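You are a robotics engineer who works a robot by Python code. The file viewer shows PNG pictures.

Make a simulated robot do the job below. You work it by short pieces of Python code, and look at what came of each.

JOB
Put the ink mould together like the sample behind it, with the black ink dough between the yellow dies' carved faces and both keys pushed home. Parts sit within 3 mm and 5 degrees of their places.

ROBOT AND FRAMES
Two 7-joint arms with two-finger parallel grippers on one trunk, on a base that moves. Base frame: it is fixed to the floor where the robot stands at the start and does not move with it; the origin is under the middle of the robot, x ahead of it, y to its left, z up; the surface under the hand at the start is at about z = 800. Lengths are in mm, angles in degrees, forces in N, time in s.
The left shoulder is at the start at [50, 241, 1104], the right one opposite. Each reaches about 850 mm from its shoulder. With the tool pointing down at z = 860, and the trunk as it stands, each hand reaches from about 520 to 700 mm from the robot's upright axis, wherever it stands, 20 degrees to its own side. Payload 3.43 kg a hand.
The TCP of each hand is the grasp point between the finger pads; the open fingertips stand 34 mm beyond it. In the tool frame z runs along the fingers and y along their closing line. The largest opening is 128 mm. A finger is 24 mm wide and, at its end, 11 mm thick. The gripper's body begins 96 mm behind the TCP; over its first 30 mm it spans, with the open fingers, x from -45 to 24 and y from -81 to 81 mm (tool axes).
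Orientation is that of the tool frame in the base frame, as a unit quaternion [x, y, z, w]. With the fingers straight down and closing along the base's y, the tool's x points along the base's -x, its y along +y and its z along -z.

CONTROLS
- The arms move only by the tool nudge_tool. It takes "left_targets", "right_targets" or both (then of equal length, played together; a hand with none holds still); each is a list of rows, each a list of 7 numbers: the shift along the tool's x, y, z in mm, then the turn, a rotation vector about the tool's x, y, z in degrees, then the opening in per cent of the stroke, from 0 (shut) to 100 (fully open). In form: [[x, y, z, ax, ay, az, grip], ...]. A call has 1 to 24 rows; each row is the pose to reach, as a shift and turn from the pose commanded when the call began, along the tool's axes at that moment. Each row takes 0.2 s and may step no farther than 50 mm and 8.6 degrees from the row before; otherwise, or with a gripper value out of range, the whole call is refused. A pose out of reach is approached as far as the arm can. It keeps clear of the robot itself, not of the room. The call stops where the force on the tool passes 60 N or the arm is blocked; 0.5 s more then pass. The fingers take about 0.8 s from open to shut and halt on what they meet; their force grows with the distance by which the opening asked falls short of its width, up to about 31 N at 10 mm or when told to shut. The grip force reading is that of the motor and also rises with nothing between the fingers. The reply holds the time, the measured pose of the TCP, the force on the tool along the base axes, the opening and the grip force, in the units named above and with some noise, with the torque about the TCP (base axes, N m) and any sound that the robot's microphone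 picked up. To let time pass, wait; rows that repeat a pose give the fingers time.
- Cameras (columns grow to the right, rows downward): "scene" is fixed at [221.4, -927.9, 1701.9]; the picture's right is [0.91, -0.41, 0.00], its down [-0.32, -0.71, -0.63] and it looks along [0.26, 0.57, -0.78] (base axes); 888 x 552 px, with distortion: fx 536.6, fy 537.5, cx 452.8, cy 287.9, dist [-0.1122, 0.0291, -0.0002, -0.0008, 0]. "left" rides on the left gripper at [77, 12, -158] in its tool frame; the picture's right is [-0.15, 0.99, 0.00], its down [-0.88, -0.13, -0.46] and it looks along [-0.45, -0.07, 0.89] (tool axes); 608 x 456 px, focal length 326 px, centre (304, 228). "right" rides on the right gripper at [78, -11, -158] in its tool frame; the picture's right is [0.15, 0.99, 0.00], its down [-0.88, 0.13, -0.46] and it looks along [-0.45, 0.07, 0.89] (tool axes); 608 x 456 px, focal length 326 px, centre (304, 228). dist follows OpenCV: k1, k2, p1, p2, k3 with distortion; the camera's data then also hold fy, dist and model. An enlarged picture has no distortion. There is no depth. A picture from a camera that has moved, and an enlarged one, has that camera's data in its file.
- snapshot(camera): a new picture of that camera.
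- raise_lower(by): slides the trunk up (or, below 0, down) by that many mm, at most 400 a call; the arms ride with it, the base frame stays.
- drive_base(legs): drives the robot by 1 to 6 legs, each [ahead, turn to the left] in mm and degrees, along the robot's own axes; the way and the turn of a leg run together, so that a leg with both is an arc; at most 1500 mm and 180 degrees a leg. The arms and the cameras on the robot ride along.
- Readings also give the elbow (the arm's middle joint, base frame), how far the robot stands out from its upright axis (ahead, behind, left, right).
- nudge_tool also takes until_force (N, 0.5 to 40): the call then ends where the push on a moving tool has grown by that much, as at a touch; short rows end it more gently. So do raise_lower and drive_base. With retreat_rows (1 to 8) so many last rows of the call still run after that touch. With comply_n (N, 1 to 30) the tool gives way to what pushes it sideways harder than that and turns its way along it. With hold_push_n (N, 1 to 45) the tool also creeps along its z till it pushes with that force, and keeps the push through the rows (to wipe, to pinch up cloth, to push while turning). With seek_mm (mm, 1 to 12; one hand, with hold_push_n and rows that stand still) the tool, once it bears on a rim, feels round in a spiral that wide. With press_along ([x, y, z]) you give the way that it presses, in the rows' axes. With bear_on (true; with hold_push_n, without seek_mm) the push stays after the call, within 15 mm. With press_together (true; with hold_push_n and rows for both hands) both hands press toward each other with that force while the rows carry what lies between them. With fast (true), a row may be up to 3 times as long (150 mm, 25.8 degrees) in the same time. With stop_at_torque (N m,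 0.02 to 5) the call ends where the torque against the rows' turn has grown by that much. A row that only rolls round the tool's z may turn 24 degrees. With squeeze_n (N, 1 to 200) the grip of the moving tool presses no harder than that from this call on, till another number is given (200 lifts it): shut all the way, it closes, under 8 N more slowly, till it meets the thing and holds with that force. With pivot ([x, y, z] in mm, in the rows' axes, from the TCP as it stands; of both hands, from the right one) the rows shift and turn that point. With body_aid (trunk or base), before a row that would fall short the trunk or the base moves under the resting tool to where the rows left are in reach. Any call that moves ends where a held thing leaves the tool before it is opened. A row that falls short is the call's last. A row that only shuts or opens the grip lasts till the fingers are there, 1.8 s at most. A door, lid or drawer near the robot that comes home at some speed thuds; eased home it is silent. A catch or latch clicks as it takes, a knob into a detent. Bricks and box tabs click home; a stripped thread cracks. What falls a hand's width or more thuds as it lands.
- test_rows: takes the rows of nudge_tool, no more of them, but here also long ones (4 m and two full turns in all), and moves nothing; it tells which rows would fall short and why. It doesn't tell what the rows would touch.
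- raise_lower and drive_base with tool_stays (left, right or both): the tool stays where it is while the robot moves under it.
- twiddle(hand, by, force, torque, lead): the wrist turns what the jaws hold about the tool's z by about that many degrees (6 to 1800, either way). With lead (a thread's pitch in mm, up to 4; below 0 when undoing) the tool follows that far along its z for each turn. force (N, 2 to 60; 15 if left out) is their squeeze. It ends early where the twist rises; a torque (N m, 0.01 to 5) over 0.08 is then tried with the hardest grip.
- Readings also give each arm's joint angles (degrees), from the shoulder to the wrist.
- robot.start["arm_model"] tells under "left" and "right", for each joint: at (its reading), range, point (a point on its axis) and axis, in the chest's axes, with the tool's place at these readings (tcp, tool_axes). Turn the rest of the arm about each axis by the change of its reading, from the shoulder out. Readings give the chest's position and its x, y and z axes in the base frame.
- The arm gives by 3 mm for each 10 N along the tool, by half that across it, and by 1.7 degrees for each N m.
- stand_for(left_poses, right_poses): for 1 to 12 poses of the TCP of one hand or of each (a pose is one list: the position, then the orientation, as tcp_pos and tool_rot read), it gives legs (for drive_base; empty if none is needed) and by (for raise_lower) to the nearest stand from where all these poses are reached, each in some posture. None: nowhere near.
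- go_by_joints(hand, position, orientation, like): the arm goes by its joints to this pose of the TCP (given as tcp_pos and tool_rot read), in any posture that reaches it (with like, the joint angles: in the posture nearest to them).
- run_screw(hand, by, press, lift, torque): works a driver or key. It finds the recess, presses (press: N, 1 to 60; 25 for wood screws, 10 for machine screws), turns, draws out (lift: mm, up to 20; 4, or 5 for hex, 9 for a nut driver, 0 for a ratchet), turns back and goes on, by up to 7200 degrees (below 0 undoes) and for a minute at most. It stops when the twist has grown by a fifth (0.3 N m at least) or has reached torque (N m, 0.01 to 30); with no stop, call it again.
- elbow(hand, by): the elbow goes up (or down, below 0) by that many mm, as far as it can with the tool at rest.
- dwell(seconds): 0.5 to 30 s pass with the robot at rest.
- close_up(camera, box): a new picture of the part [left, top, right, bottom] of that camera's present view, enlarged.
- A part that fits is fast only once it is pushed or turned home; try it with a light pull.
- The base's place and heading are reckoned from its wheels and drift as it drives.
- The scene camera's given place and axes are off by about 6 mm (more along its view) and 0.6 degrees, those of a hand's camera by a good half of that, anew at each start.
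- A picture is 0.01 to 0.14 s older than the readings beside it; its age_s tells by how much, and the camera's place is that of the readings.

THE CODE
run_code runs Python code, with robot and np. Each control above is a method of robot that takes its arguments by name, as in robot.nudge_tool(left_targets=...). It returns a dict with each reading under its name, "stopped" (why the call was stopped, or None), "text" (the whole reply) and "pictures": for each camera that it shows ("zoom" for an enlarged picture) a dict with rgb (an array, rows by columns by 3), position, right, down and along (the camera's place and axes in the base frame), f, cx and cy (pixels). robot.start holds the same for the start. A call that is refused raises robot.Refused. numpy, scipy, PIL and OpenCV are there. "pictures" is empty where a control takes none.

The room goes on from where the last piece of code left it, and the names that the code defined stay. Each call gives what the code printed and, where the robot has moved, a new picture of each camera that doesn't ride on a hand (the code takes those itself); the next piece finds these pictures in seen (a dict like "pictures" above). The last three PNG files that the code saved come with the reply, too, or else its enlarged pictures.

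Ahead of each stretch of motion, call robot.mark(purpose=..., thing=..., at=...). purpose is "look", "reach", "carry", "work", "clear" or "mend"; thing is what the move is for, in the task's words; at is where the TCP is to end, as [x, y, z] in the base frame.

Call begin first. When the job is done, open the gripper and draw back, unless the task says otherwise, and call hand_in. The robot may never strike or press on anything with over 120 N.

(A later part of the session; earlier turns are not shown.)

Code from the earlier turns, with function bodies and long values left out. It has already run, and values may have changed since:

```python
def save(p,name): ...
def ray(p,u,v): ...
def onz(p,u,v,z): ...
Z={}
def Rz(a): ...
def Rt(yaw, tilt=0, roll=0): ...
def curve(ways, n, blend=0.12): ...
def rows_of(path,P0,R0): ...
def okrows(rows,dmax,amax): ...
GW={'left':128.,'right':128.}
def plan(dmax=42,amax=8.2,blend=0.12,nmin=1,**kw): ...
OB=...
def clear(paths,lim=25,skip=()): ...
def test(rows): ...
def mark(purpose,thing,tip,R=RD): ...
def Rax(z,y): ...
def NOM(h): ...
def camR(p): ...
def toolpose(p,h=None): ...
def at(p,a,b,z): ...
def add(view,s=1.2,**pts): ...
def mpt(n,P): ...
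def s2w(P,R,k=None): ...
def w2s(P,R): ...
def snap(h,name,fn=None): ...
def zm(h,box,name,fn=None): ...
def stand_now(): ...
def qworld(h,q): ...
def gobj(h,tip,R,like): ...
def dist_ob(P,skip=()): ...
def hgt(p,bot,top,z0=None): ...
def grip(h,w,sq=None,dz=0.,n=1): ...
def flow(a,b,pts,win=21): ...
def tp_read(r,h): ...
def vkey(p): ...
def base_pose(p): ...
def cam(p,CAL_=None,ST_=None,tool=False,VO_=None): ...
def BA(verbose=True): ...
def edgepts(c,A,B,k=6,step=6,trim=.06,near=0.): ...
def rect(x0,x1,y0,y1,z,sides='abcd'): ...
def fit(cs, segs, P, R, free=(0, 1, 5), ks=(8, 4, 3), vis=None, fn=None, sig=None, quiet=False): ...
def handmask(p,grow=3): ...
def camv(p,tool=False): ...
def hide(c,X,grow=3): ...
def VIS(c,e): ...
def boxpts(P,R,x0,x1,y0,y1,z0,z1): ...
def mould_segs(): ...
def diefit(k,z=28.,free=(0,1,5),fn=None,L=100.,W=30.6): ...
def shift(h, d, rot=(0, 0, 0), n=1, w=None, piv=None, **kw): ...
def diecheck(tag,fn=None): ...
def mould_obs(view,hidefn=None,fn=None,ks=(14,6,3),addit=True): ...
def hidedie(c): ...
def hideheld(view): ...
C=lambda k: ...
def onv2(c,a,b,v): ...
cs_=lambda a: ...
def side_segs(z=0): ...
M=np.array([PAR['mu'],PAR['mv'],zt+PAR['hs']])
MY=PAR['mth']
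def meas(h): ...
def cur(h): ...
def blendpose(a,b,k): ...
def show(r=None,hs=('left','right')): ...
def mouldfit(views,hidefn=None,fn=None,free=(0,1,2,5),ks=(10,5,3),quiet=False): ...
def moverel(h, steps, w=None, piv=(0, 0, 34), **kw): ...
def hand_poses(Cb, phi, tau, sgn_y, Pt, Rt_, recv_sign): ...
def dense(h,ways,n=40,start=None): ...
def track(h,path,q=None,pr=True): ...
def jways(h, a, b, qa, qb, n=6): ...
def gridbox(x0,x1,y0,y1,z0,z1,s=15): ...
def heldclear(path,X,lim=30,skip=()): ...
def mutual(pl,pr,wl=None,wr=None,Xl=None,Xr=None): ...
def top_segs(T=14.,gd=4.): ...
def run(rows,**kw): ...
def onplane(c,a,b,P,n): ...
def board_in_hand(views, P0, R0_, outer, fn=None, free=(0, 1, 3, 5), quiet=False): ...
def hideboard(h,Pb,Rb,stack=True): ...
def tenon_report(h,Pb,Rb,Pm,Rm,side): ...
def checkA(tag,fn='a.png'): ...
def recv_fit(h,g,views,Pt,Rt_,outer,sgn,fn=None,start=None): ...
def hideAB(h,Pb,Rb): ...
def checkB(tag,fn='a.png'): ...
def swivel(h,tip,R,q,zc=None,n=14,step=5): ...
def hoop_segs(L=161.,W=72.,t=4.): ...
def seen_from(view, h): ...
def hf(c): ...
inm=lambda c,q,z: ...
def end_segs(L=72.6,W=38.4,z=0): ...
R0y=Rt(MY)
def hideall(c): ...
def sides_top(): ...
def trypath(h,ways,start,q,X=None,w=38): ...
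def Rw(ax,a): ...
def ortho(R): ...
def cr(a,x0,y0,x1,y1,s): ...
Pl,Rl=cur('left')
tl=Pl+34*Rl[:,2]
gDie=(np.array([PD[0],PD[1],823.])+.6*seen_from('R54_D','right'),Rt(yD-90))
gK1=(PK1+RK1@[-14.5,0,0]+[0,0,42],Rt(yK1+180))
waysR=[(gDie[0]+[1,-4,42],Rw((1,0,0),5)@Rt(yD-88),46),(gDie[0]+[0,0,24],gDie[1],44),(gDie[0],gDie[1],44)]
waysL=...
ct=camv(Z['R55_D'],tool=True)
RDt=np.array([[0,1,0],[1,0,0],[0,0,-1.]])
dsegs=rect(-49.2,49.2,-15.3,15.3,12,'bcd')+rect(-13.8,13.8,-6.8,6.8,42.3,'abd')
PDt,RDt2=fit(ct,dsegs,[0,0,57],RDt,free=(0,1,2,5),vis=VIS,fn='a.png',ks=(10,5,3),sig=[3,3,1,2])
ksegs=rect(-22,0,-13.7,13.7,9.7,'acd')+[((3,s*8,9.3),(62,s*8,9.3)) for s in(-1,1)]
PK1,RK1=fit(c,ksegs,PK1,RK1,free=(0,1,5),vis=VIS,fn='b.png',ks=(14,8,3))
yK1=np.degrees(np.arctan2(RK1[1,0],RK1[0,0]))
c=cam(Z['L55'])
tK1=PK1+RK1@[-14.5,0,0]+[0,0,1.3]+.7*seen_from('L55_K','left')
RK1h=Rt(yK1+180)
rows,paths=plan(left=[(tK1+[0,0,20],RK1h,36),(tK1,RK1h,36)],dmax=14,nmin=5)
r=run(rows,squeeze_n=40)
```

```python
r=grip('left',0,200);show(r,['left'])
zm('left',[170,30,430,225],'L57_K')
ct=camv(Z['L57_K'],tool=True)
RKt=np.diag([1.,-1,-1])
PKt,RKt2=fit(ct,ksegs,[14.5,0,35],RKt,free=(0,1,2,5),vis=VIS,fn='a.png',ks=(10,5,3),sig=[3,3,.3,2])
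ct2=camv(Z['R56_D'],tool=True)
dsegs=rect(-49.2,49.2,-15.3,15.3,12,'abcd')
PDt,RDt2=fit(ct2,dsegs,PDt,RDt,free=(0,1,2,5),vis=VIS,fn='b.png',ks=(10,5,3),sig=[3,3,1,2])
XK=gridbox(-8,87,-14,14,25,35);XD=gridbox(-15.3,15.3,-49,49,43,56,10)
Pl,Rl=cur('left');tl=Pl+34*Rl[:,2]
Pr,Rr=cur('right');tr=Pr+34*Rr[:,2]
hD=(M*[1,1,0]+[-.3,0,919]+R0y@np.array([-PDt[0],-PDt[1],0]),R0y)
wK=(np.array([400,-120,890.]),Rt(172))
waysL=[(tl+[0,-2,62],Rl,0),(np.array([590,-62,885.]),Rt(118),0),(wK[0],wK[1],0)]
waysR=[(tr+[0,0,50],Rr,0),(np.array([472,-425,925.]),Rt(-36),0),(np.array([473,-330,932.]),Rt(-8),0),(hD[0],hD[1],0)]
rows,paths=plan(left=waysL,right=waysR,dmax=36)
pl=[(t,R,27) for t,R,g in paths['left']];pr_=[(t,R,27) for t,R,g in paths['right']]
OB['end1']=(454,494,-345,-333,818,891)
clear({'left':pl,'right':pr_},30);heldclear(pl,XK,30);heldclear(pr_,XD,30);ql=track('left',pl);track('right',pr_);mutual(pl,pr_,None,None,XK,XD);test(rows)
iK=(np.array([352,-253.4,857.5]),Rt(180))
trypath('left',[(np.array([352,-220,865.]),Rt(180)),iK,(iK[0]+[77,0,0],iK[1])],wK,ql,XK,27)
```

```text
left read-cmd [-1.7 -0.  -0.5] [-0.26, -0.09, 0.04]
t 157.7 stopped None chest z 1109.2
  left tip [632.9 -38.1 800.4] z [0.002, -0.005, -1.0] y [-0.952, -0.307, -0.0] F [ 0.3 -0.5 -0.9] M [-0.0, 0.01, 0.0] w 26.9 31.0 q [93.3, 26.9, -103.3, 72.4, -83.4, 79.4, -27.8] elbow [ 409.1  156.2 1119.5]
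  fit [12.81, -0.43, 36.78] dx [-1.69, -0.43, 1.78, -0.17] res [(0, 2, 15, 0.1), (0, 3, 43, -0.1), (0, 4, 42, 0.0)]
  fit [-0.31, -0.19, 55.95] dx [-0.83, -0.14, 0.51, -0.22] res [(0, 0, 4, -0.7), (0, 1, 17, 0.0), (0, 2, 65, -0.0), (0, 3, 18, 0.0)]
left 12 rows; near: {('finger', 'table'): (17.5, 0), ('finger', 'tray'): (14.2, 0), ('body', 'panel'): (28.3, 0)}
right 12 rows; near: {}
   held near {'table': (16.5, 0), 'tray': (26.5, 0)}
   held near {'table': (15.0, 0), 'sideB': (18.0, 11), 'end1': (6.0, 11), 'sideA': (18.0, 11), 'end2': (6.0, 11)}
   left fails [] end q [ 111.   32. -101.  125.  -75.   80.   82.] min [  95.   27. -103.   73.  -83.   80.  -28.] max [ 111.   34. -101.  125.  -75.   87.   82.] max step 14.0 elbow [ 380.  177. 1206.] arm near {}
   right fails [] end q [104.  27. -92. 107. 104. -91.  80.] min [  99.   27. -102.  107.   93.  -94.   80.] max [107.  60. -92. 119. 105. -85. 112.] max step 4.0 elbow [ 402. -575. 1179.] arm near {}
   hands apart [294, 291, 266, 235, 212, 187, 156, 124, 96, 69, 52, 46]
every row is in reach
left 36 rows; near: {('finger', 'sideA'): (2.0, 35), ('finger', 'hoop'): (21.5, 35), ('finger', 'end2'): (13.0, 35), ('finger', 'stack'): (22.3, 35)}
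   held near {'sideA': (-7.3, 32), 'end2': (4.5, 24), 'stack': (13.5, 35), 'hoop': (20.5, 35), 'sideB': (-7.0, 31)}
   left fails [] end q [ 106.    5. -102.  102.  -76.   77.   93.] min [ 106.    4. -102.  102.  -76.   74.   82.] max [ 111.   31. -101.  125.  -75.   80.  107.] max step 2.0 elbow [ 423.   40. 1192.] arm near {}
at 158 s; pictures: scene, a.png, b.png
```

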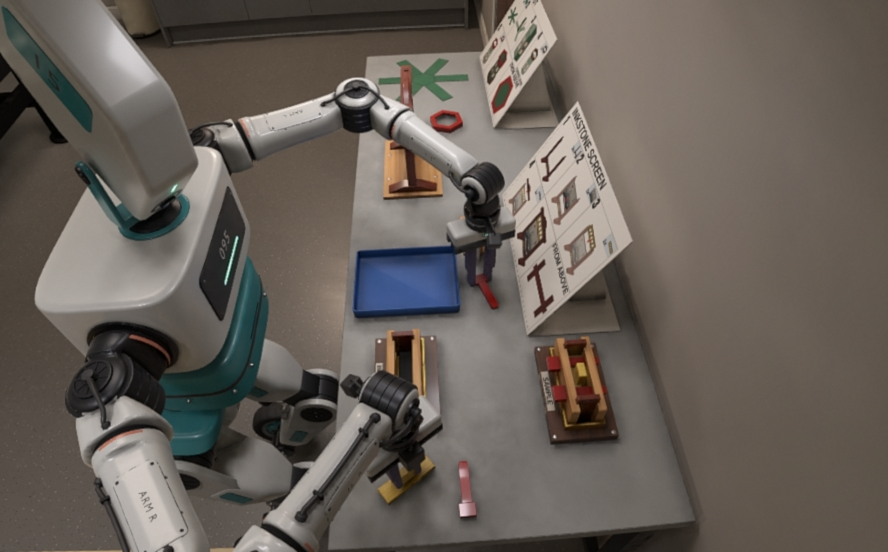

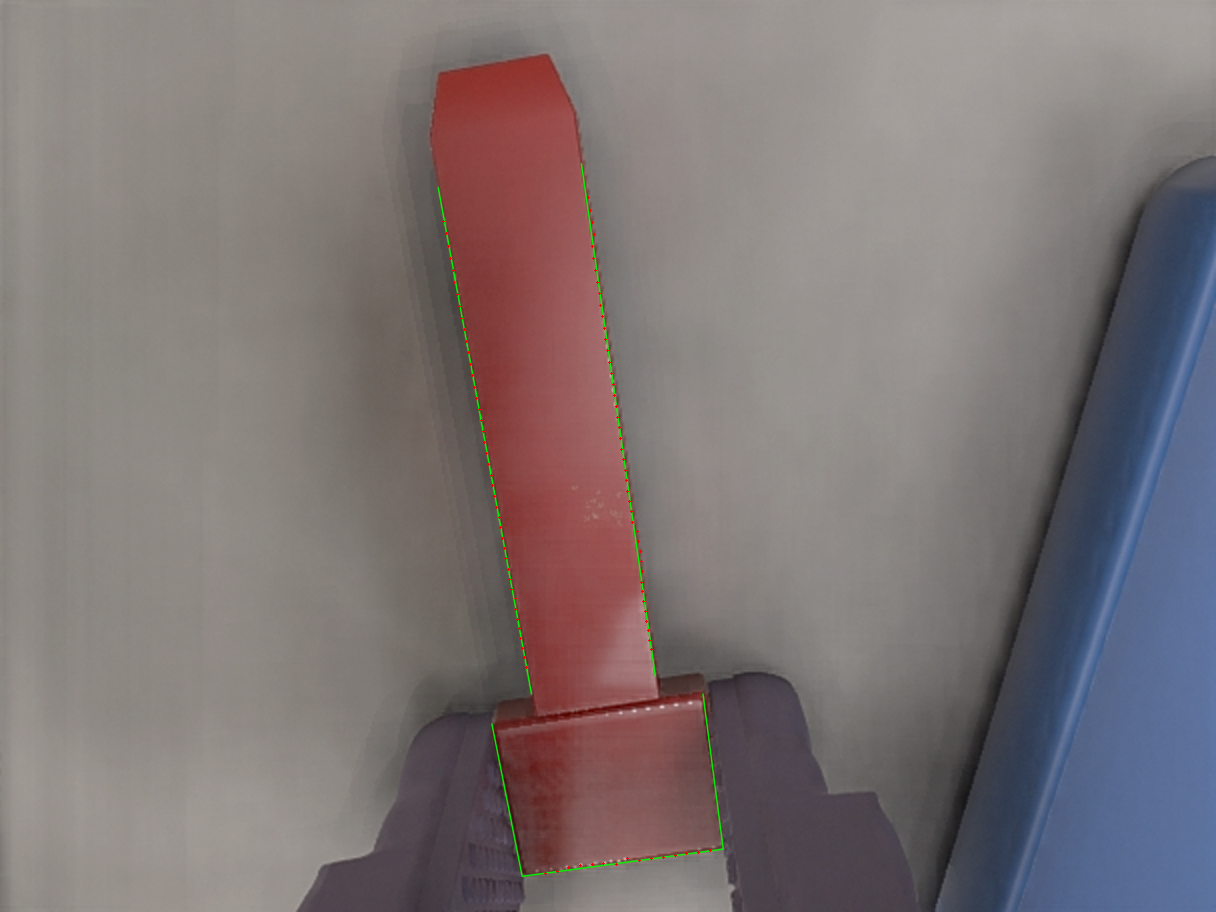

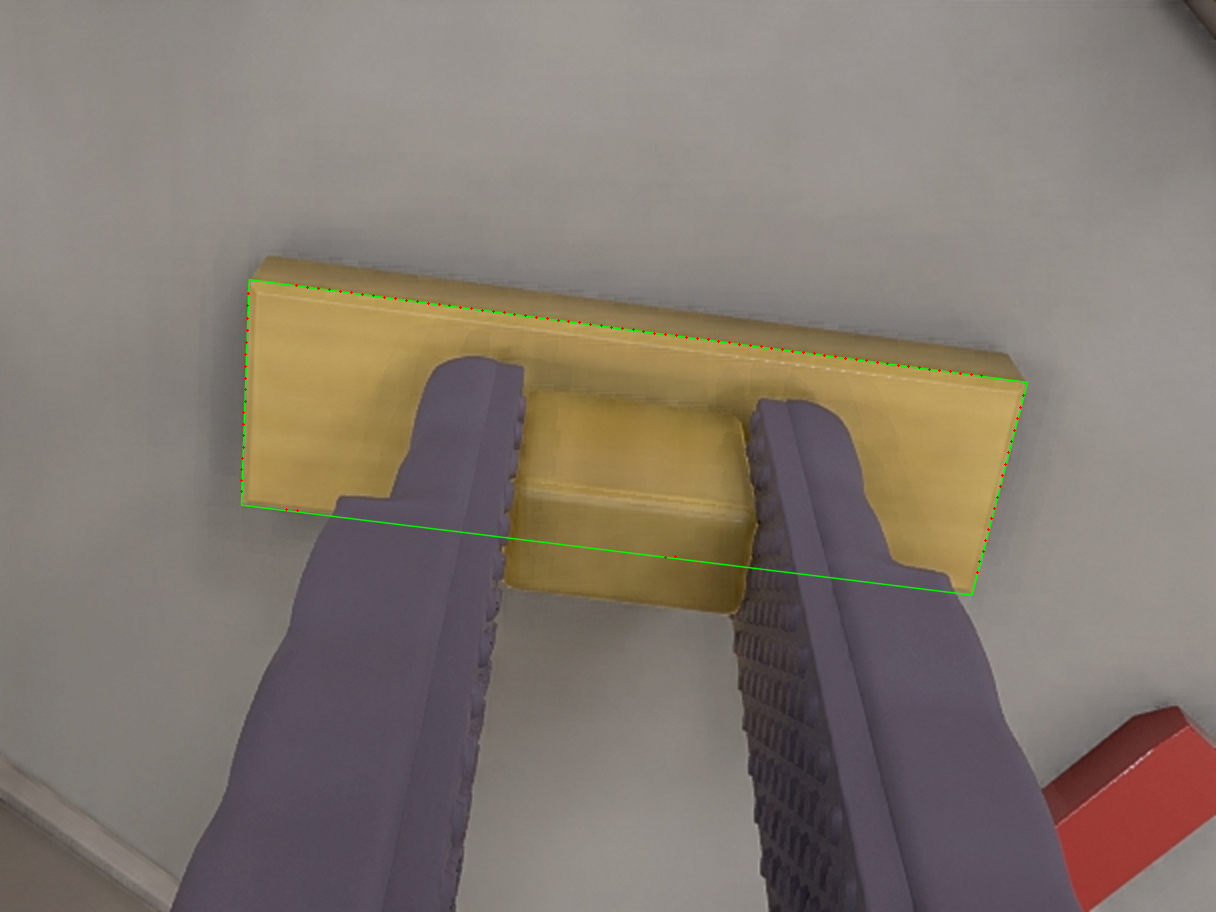

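```python
wK=(np.array([400,-98,880.]),Rt(172))
waysL=[(tl+[2,-2,64],Rl,0),(np.array([590,-58,882.]),Rt(118),0),(wK[0],wK[1],0)]
rows,paths=plan(left=waysL,right=waysR,dmax=30,nmin=15)
pl=[(t,R,27) for t,R,g in paths['left']];pr_=[(t,R,27) for t,R,g in paths['right']]
clear({'left':pl,'right':pr_},30);heldclear(pl,XK,30);heldclear(pr_,XD,30);mutual(pl,pr_,None,None,XK,XD)
mark('carry','top die',*hD)
r=run(rows);show(r)
snap('left','L58','l58.png');zm('right',[170,90,440,292],'R58_m','b.png');snap('right','R58','r58.png');
```

```text
left 15 rows; near: {('finger', 'table'): (13.7, 0), ('finger', 'tray'): (12.0, 0), ('body', 'panel'): (26.4, 0)}
right 15 rows; near: {}
   held near {'table': (12.7, 0), 'tray': (26.9, 0)}
   held near {'table': (11.7, 0), 'sideB': (18.0, 14), 'end1': (6.0, 14), 'sideA': (18.0, 14), 'end2': (6.0, 14)}
   hands apart [294, 294, 284, 260, 239, 224, 206, 189, 166, 143, 122, 101, 81, 69, 64]
   left read-cmd [0.6 0.6 0.2] [-0.47, 0.07, -0.12]
   right read-cmd [ 1.7 -1.3  1.8] [0.27, -0.19, -0.07]
t 161.2 stopped None chest z 1109.7
  left tip [400.5 -97.6 880.2] z [-0.001, -0.008, -1.0] y [-0.141, -0.99, 0.008] F [ 0.6 -0.5  0.2] M [-0.05, 0.0, -0.03] w 26.9 31.2 q [108.9, 36.5, -101.1, 127.2, -77.6, 80.9, 79.7] elbow [ 371.7  197.2 1189.3]
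  right tip [ 475.1 -284.4  920.8] z [0.003, 0.005, -1.0] y [0.004, 1.0, 0.005] F [-1.   1.5 -0.8] M [-0.02, -0.04, -0.01] w 27.0 30.3 q [104.6, 27.7, -91.9, 107.4, 103.7, -90.5, 80.2] elbow [ 395.  -575.4 1181.7]
at 161 s; pictures: scene, l58.png, b.png, r58.png
```

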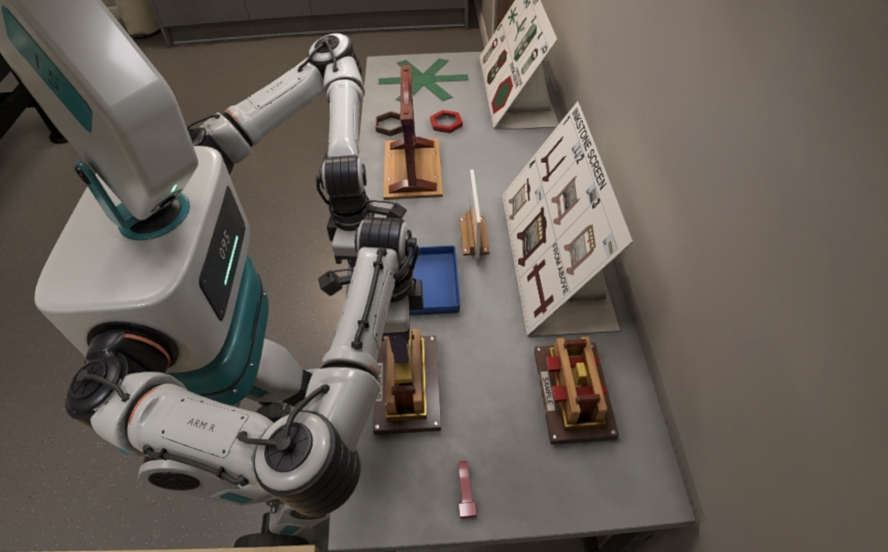

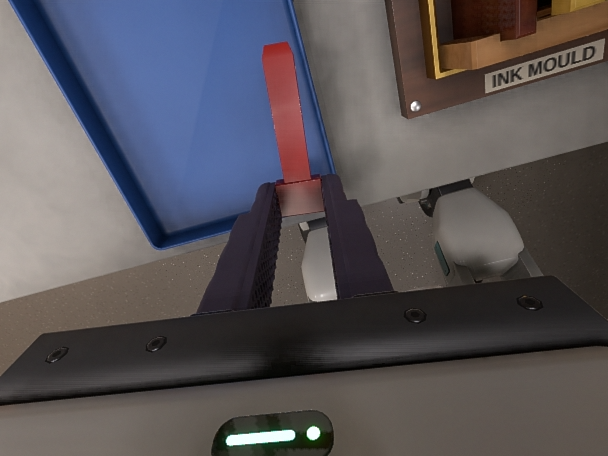

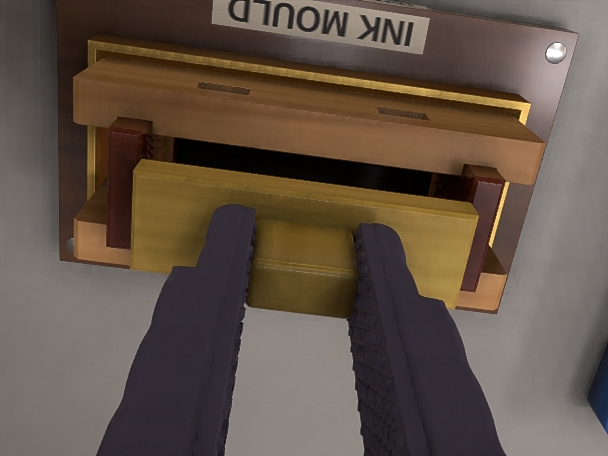

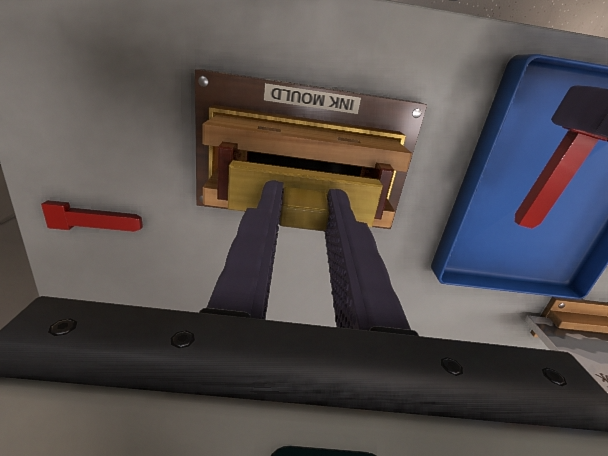

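```python
zm('right',[195,110,315,200],'R58_a');zm('right',[300,118,420,208],'R58_b');zm('right',[30,170,160,267.5],'R58_K');zm('right',[448,105,608,235],'R58_K1')
c=camv(Z['R58_m'])
Pr,Rr=s2w(*base_pose(Z['R58_m']))
Pd,Rd=fit(c,dsegs,Pr+Rr@PDt,Rr@RDt2,free=(0,1,2,5),vis=VIS,ks=(5,3),sig=[2,2,1,2])
print('die',Pd,np.degrees(np.arctan2(Rd[1,0],Rd[0,0]))-90,'by tool',Pr+Rr@PDt)
hide(c,boxpts(Pd,Rd,-49.2,49.2,-15.3,15.3,0,13),2)
for s in(-1,1): hide(c,boxpts(M,R0y,-19.3,19.3,s*55.5-5,s*55.5+5,60,72),1)
segs=[((-30.2,-72,60),(-30.2,72,60)),((-16.2,-49,60),(-16.2,49,60)),((30.2,-72,60),(30.2,72,60))]+[((a*30,b*75,60),(a*17,b*75,60)) for a in(-1,1) for b in(-1,1)]+[((a*16.2,b*63,60),(a*16.2,b*73,60)) for a in(-1,1) for b in(-1,1)]
Pm,Rm=fit(c,segs,M,R0y,free=(0,1,2,5),vis=VIS,fn='c.png',ks=(8,4,3),sig=[3,3,1,2])
save(Z['R58_a'],'a.png');save(Z['R58_b'],'b.png')
```

```text
fit [475.51, -284.46, 898.96] dx [0.01, -0.02, 0.11, 0.02] res [(0, 0, 2, -1.1), (0, 1, 15, 0.0), (0, 2, 51, 0.0), (0, 3, 15, 0.0)]
die [ 475.5 -284.5  899. ] -0.01233231067971019 by tool [ 475.5 -284.4  898.9]
  fit [480.76, -286.27, 793.81] dx [6.82, -2.88, -24.14, -0.05] res [(0, 1, 31, -0.1), (0, 2, 20, 1.2), (0, 3, 3, -2.7), (0, 4, 3, 1.5), (0, 5, 2, 1.0), (0, 6, 3, -1.5), (0, 7, 3, 0.2), (0, 9, 3, 0.9)]
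at 161 s; pictures: c.png, a.png, b.png
```

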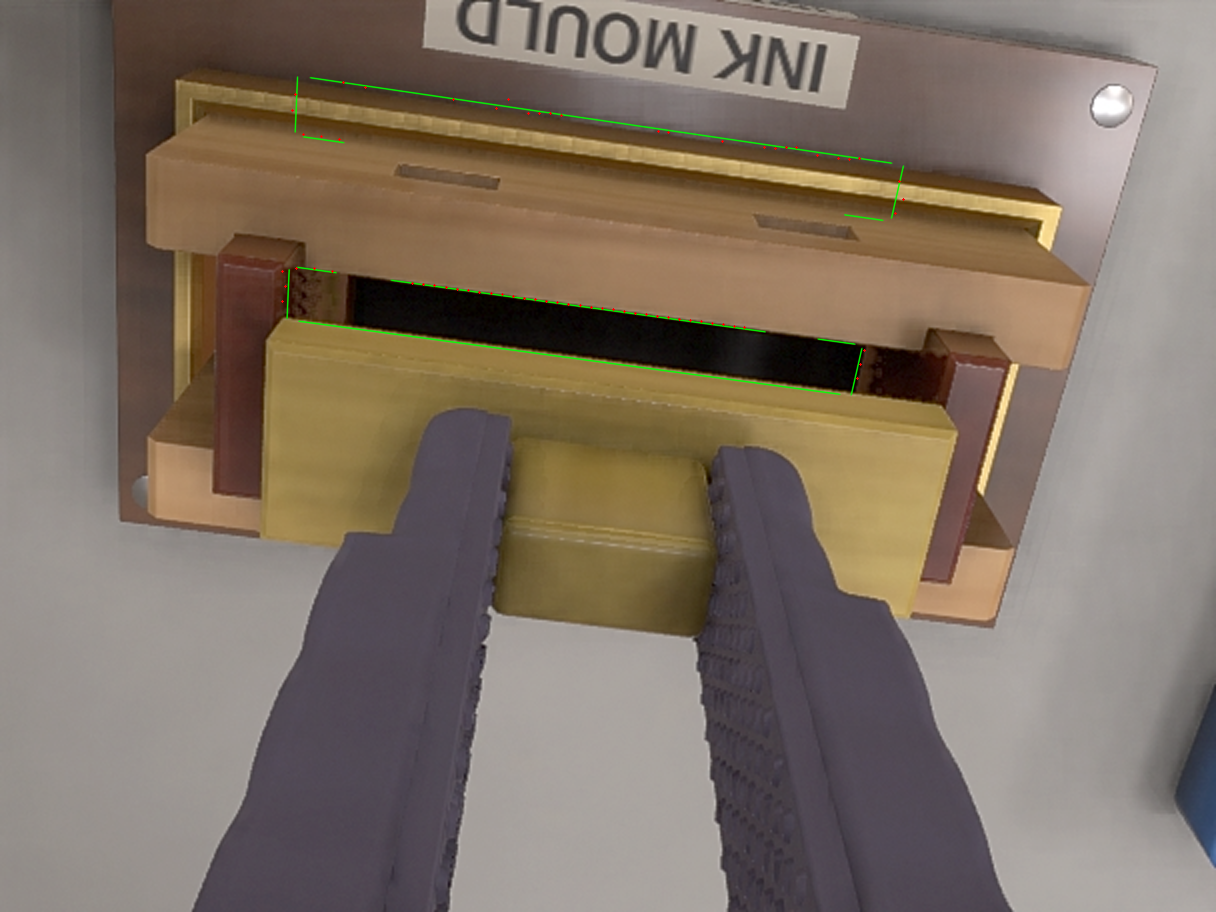

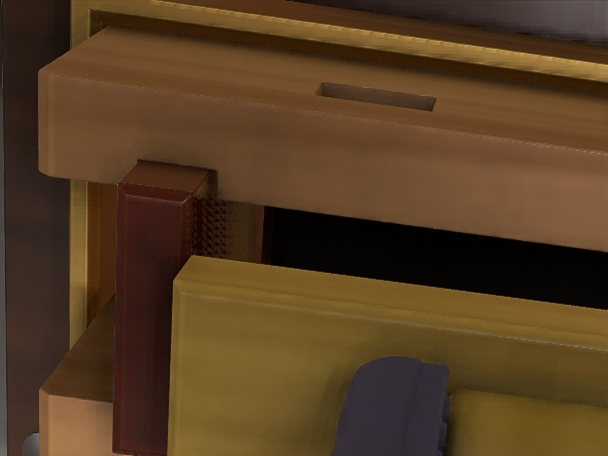

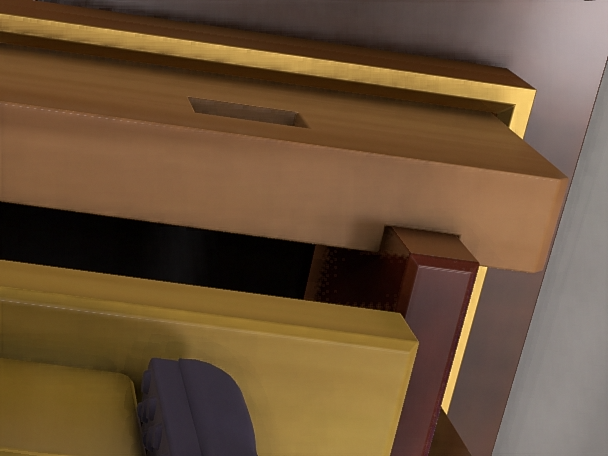

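```python
c=camv(Z['R58_m']);Rm0=Rz(MY)
hide(c,boxpts(Pd,Rd,-49.2,49.2,-15.3,15.3,0,13),2)
for s in(-1,1): hide(c,boxpts(M,Rm0,-19.3,19.3,s*55.5-5,s*55.5+5,60,72),1)
Pm,Rm=fit(c,segs,M,Rm0,free=(0,1,2,5),vis=VIS,fn='c.png',ks=(8,4,3),sig=[3,3,1,2])
ca=cam(Z['R58_a']);cb=cam(Z['R58_b']);zs=Pm[2]+60
print('groove A -V',onz(ca,138,160,zs),onz(ca,217,170,zs),'inner',onz(ca,217,200,zs),'+V',onz(cb,385,226,zs),onz(cb,459,235,zs),onz(cb,379,251,zs))
print('A inner edge',onz(ca,270,207,zs),onz(ca,600,250,zs),onz(cb,10,203,zs),onz(cb,310,243,zs))
ze=zs+12-1.3
print('end1 corners',onz(ca,118,183,ze),onz(ca,194,194,ze),' end2',onz(cb,410,254,ze),onz(cb,479,263,ze))
print('die bottom corners',onz(ca,191,256,Pd[2]+1),onz(cb,401,313,Pd[2]+1))
print('die top corners',onz(ca,173,281,Pd[2]+12),onz(cb,418,341,Pd[2]+12))
uA=Pm[0]-30.2
def onu(c,a,b,u):
    o,d=ray(c,a,b);return o+d*(u-o[0])/d[0]
print('hole -V',[onu(ca,*q,uA).round(1) for q in[(322,82),(437,97),(433,111),(317,95)]])
print('hole +V',[onu(cb,*q,uA).round(1) for q in[(188,97),(297,111),(309,128),(195,112)]])
print('A top outer edge',onu(ca,320,108,uA),onu(cb,300,142,uA))
```

```text
fit [474.66, -284.12, 817.28] dx [0.72, -0.73, -0.67, 0.06] res [(0, 0, 72, -0.1), (0, 1, 50, 0.1), (0, 2, 6, 0.3), (0, 3, 7, -0.1), (0, 4, 6, 0.2), (0, 5, 5, 0.5), (0, 6, 5, -0.1), (0, 7, 5, 0.3), (0, 8, 3, -0.5), (0, 9, 5, -0.3), (0, 10, 3, 0.5)]
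groove A -V [ 454.5 -345.1  877.3] [ 454.4 -334.2  877.3] inner [ 458.6 -334.   877.3] +V [ 454.7 -233.9  877.3] [ 454.5 -223.   877.3] [ 458.4 -233.9  877.3]
A inner edge [ 458.6 -326.6  877.3] [ 458.4 -279.5  877.3] [ 458.6 -287.9  877.3] [ 458.6 -244.1  877.3]
end1 corners [ 455.2 -345.5  888. ] [ 455.3 -335.4  888. ]  end2 [ 455.4 -232.5  888. ] [ 455.3 -222.6  888. ]
die bottom corners [ 460.2 -333.4  900. ] [ 460.2 -235.2  900. ]
die top corners [ 460.3 -333.5  911. ] [ 460.2 -235.4  911. ]
hole -V [array([ 444.5, -322.7,  856.4]), array([ 444.5, -305.6,  855.7]), array([ 444.5, -305.6,  866.4]), array([ 444.5, -322.3,  866.4])]
hole +V [array([ 444.5, -262.6,  856.5]), array([ 444.5, -245.6,  855.6]), array([ 444.5, -245.7,  867.1]), array([ 444.5, -262.6,  866.9])]
A top outer edge [ 444.5 -320.8  875. ] [ 444.5 -248.7  877.5]
at 161 s; pictures: c.png
```

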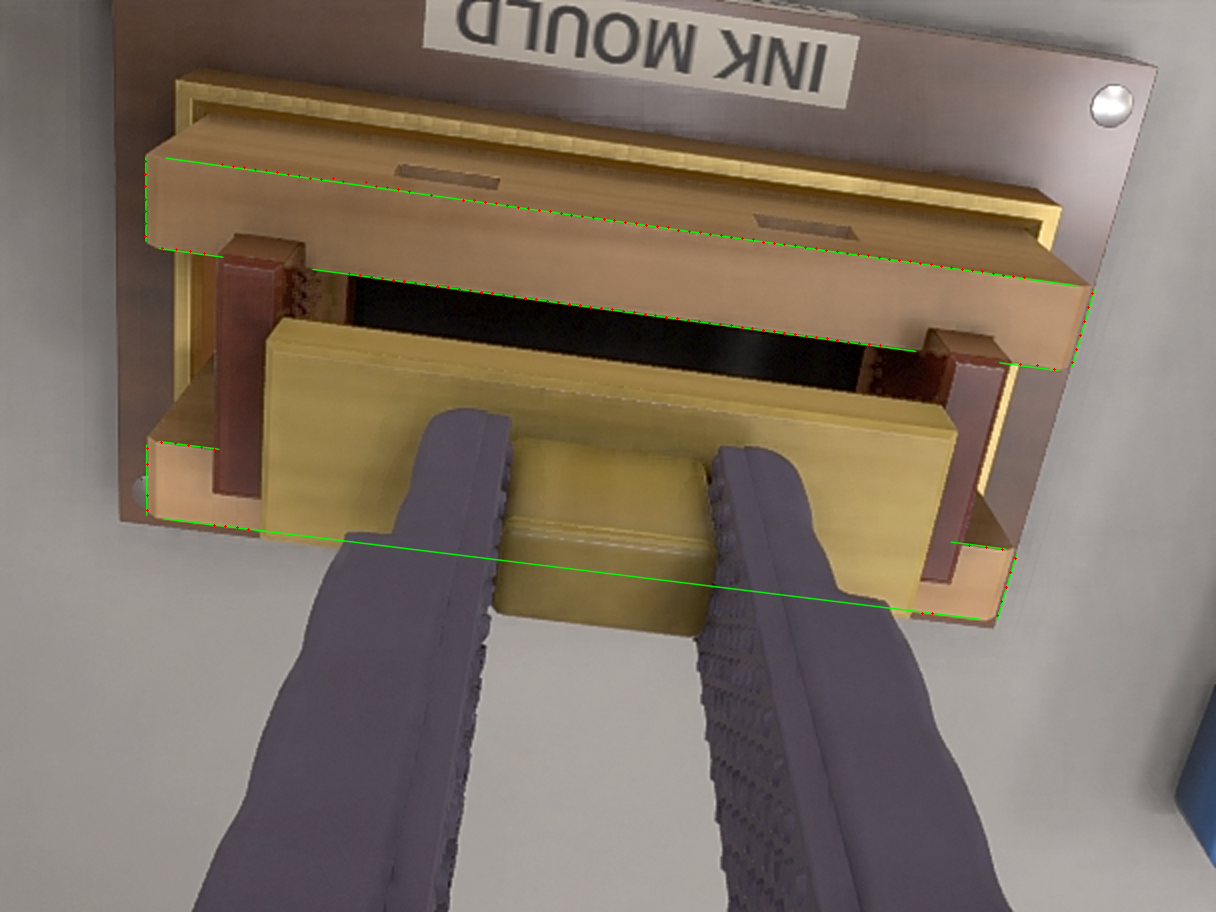

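```python
Pr,Rr=cur('right');tr=Pr+34*Rr[:,2]
dx=np.array([-.85,.35,0]);rot=(0,0,-.1)
mark('carry','top die',tr+dx-[0,0,57],Rr)
steps=[(dx-[0,0,z],rot) for z in (4,11,17,22,27,36,45,51,55,58,61)]
r=moverel('right',steps,until_force=4);show(r,['right'])
zm('right',[150,90,460,322],'R59_m','a.png');zm('left',[440,0,608,126],'L59_m','b.png');
```

```text
right read-cmd [-0.7  1.6  0.1] [-0.19, -0.07, 0.05]
t 164.3 stopped stopped in row 11 (right hand): the force on the tool changed by as much as was asked; the commanded pose now lies on the row's line, as far along as the tool got chest z 1111.8
  right tip [ 472.4 -281.7  865.5] z [0.002, -0.002, -1.0] y [0.004, 1.0, -0.002] F [-0.4  0.3 -0.6] M [0.0, -0.01, 0.0] w 27.0 31.1 q [99.5, 27.3, -96.3, 109.2, 97.2, -85.5, 81.8] elbow [ 403.7 -575.1 1155.6]
at 164 s; pictures: scene, a.png, b.png
```

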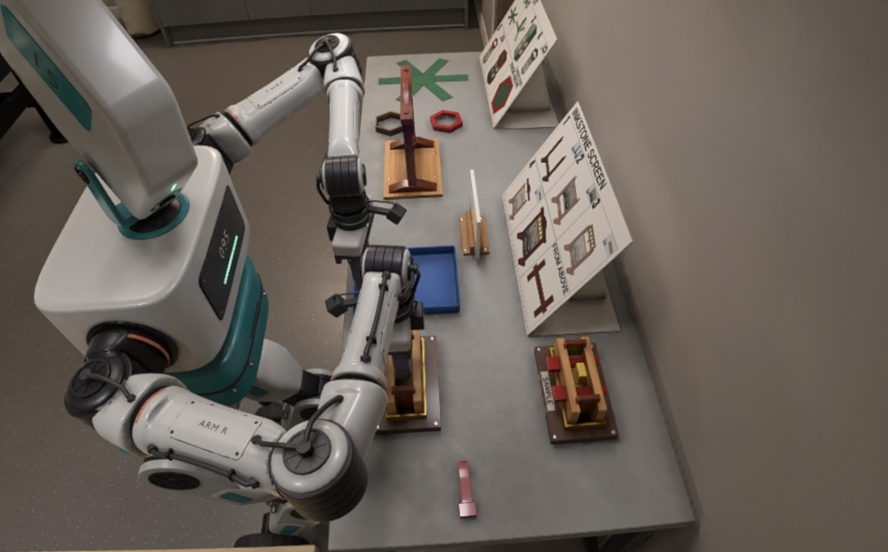

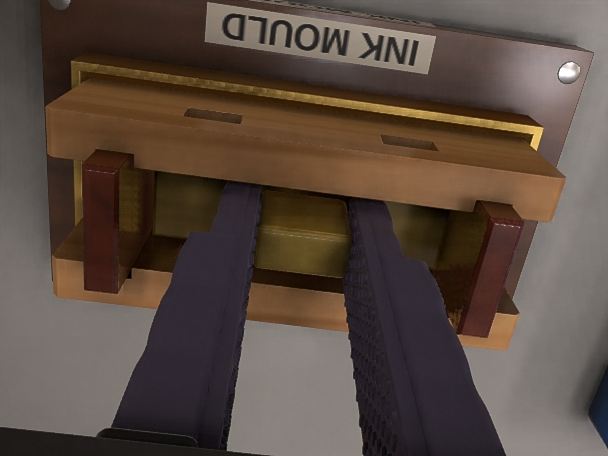

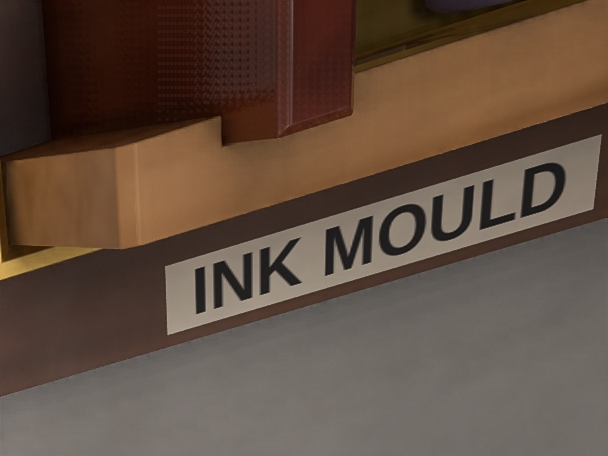

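```python
zm('right',[190,130,330,235],'R59_a','a.png');zm('right',[290,140,430,245],'R59_b','b.png')
c=camv(Z['R59_m']);Rm0=Rz(MY)
for s in(-1,1): hide(c,boxpts(M,Rm0,-19.3,19.3,s*55.5-5,s*55.5+5,60,72),2)
Pm,Rm=fit(c,segs,M,Rm0,free=(0,1,2,5),vis=VIS,fn='c.png',ks=(8,4,3),sig=[3,3,1,2])
Pr,Rr=s2w(*base_pose(Z['R59_m']));print('die bottom rel. mould',Pr+Rr@PDt-Pm)
```

```text
fit [473.67, -283.15, 816.73] dx [-0.27, 0.24, -1.22, 0.06] res [(0, 0, 77, -0.1), (0, 1, 39, -0.1), (0, 2, 28, 0.8), (0, 3, 7, -2.1), (0, 4, 7, 0.4), (0, 5, 6, 0.5), (0, 6, 5, -0.4), (0, 7, 4, 0.3), (0, 8, 4, -0.3), (0, 9, 3, -0.4), (0, 10, 3, 1.1)]
die bottom rel. mould [-0.9  1.2 26.8]
at 164 s; pictures: a.png, b.png, c.png
```

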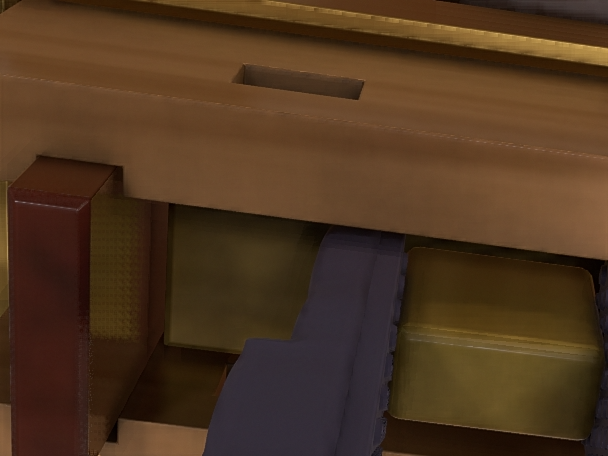

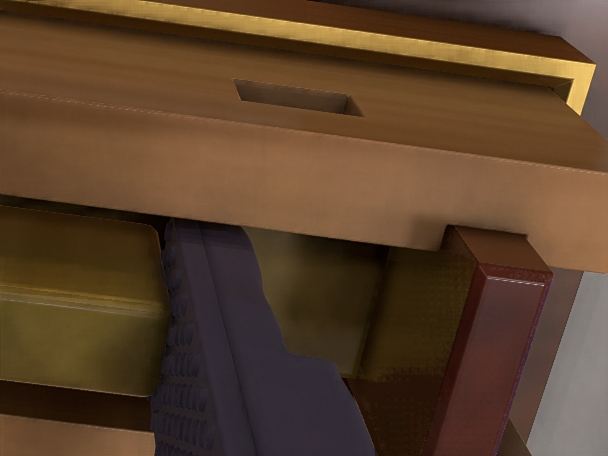

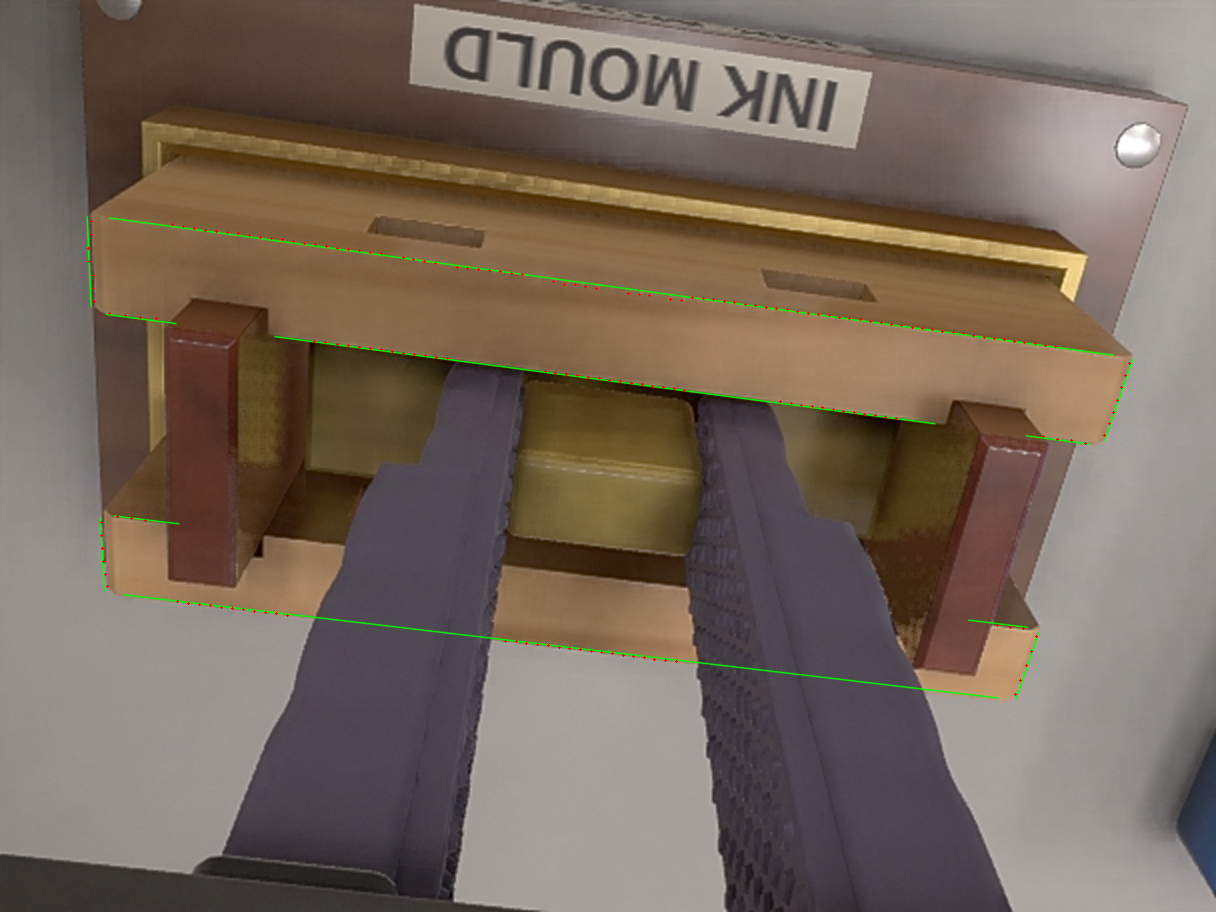

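```python
c=camv(Z['R58_K'])
PK2,RK2=fit(c,ksegs,[571,-514,800],Rz(90),free=(0,1,5),vis=VIS,fn='a.png',ks=(25,14,8,3))
yK2=np.degrees(np.arctan2(RK2[1,0],RK2[0,0]));print(PK2,yK2)
Pl,Rl=cur('left');tl=Pl+34*Rl[:,2]
Pr,Rr=cur('right');tr=Pr+34*Rr[:,2]
gK2=(PK2+RK2@[-15,0,0]+[0,0,45],Rt(yK2))
RI=Rt(180+MY)
iK=(np.array([443.7-5,-253.3,857.6])-RI@np.array([85.3,-.45,0]),RI);print(iK[0])
GW['right']=38
waysR=[(tr+[0,0,48],Rr,38),(np.array([505,-380,925.]),Rt(30),38),(gK2[0]+[-8,12,28],Rt(yK2-8),38),(gK2[0],gK2[1],38)]
waysL=[(np.array([365,-135,874.]),Rt(178),0),(np.array([347,-215,862.]),RI,0),(iK[0]+[-3,2,0],RI,0),(iK[0],iK[1],0)]
n=18
pR=curve([(tr,Rr,38)]+waysR,n,.1);pL=[(tl,Rl,0)]*4+curve([(tl,Rl,0)]+waysL,n-4,.14)
rows={'left':rows_of(pL,*cur('left')),'right':rows_of(pR,*cur('right'))}
print(okrows(rows['left'],45,8.3),okrows(rows['right'],45,8.3))
pl=[(t,R,27) for t,R,g in pL]
clear({'left':pl,'right':pR},30);heldclear(pl,XK,30);track('left',pl);q_=track('right',pR);mutual(pl,pR,None,None,XK,None);test(rows)
print([(t-tr).round() for t,R,g in pR[:5]])
GW['right']=0
```

```text
fit [570.28, -513.42, 800.0] dx [-0.72, 0.58, 0.98] res [(0, 0, 17, -0.3), (0, 1, 16, 2.3), (0, 2, 19, -0.0), (0, 3, 46, -0.1), (0, 4, 47, 0.5)]
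[ 570.3 -513.4  800. ] 90.97994818420517
[ 353.4 -253.5  857.6]
True True
left 18 rows; near: {}
right 18 rows; near: {('finger', 'sideA'): (2.8, 0), ('finger', 'sideB'): (4.9, 0), ('finger', 'end2'): (18.9, 0), ('finger', 'end1'): (20.0, 0)}
   held near {'sideA': (2.6, 17), 'hoop': (20.6, 17), 'end2': (14.7, 17), 'stack': (22.2, 17)}
   left fails [] end q [106.   4. -99. 114. -78.  76. 107.] min [ 106.    4. -101.  114.  -78.   76.   80.] max [109.  37. -99. 130. -78.  81. 108.] max step 5.0 elbow [ 423.   31. 1196.] arm near {}
   right fails [] end q [ 93.  55. -94.  92.  92. -89. -54.] min [ 93.  27. -95.  92.  92. -95. -54.] max [104.  55. -91. 109. 103. -87.  81.] max step 9.0 elbow [ 320. -695. 1121.] arm near {}
   hands apart [63, 65, 79, 101, 122, 140, 154, 166, 174, 181, 188, 196, 204, 213, 218, 219, 218, 218]
every row is in reach
[array([-0.,  0., 14.]), array([ 1., -2., 38.]), array([  5., -16.,  50.]), array([ 12., -36.,  52.]), array([ 19., -57.,  55.])]
at 164 s; pictures: scene, a.png
```

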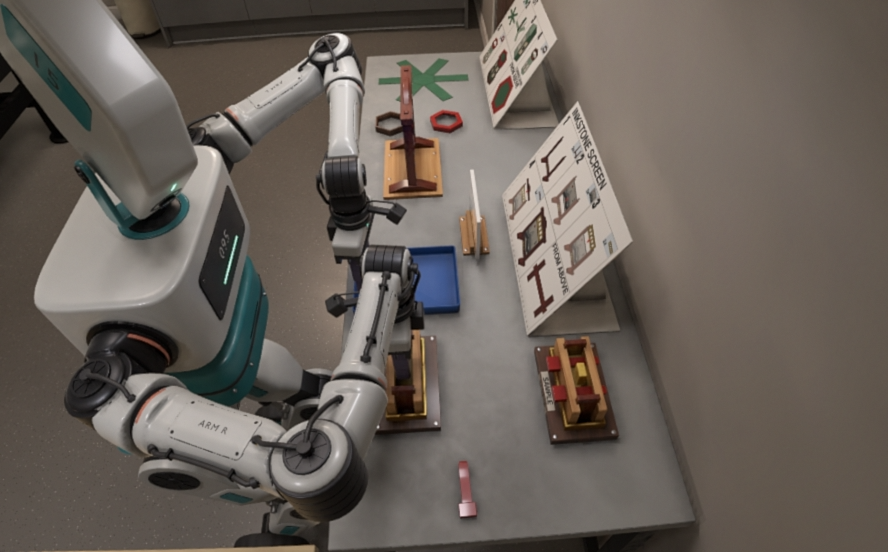

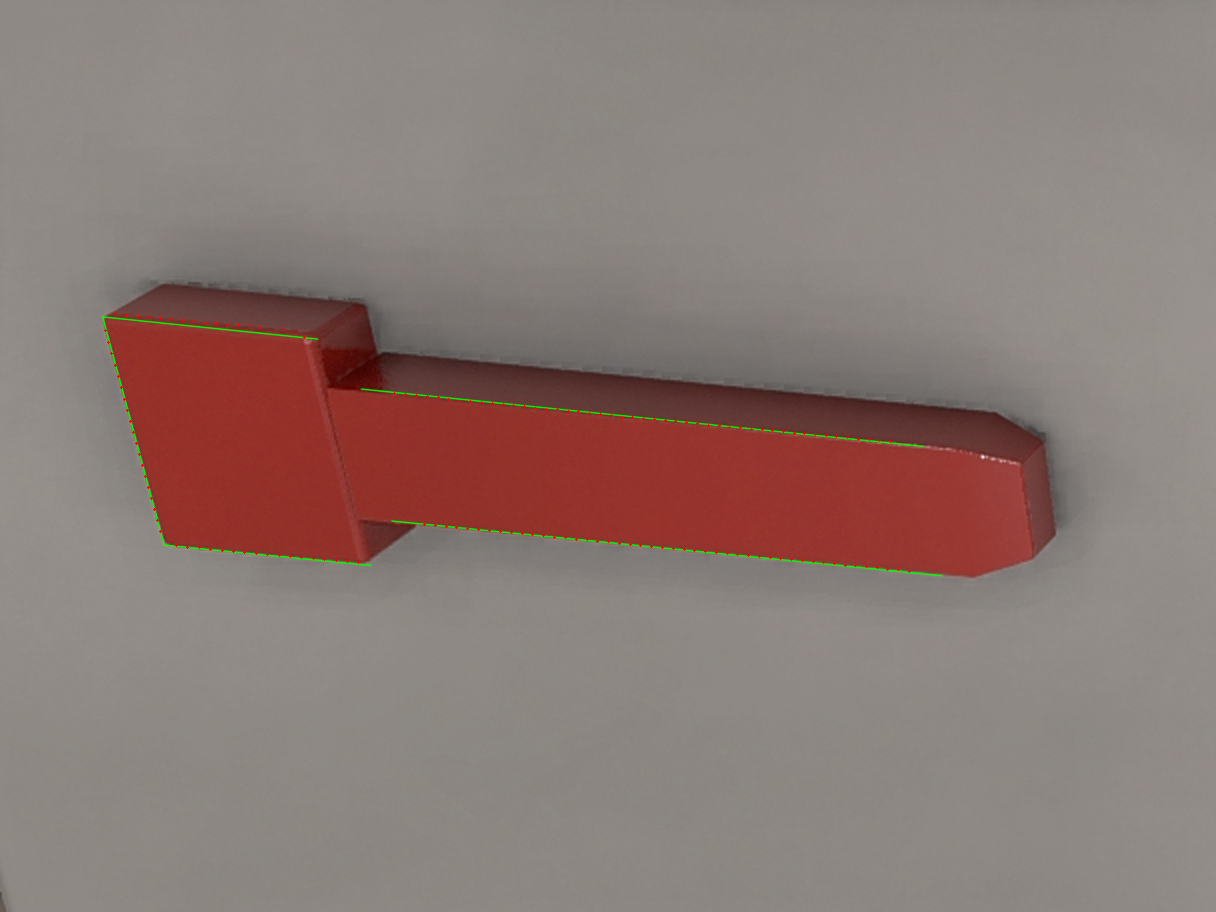

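```python
mark('clear','top die',tr+[0,0,48],Rr)
r=grip('right',38,200)
Pr,Rr=cur('right');tr=Pr+34*Rr[:,2]
waysR[0]=(tr+[0,0,50],Rr,38)
n=19
pR=curve([(tr,Rr,38)]+waysR,n,.1);pL=[(tl,Rl,0)]*4+curve([(tl,Rl,0)]+waysL,n-4,.14)
rows={'left':rows_of(pL,*cur('left')),'right':rows_of(pR,*cur('right'))}
mark('carry','key',*iK)
r=run(rows);show(r)
snap('left','L60','l60.png');zm('left',[190,0,390,150],'L60_K','a.png');snap('right','R60','r60.png');
```

```text
right read-cmd [0.7 0.1 0.9] [-0.15, -0.05, 0.04]
   left read-cmd [ 0.6  0.7 -0.1] [-0.15, 0.21, -0.07]
   right read-cmd [-1.6  1.  -0.1] [0.04, 0.25, 0.02]
t 169.3 stopped None chest z 1111.8
  left tip [ 353.8 -252.9  857.5] z [-0.004, -0.003, -1.0] y [-0.004, -1.0, 0.003] F [ 0.4 -0.6 -0.4] M [-0.02, -0.02, 0.03] w 26.9 30.7 q [105.6, 3.9, -98.8, 114.2, -78.5, 76.6, 107.0] elbow [ 424.1   32.6 1194. ]
  right tip [ 568.7 -527.4  844.9] z [-0.004, 0.001, -1.0] y [-1.0, -0.018, 0.004] F [0.4 0.5 0.9] M [-0.0, 0.01, 0.0] w 37.8 0.0 q [92.0, 55.1, -92.2, 92.4, 91.3, -89.6, -53.4] elbow [ 316.1 -696.6 1117.9]
at 169 s; pictures: scene, l60.png, a.png, r60.png
```

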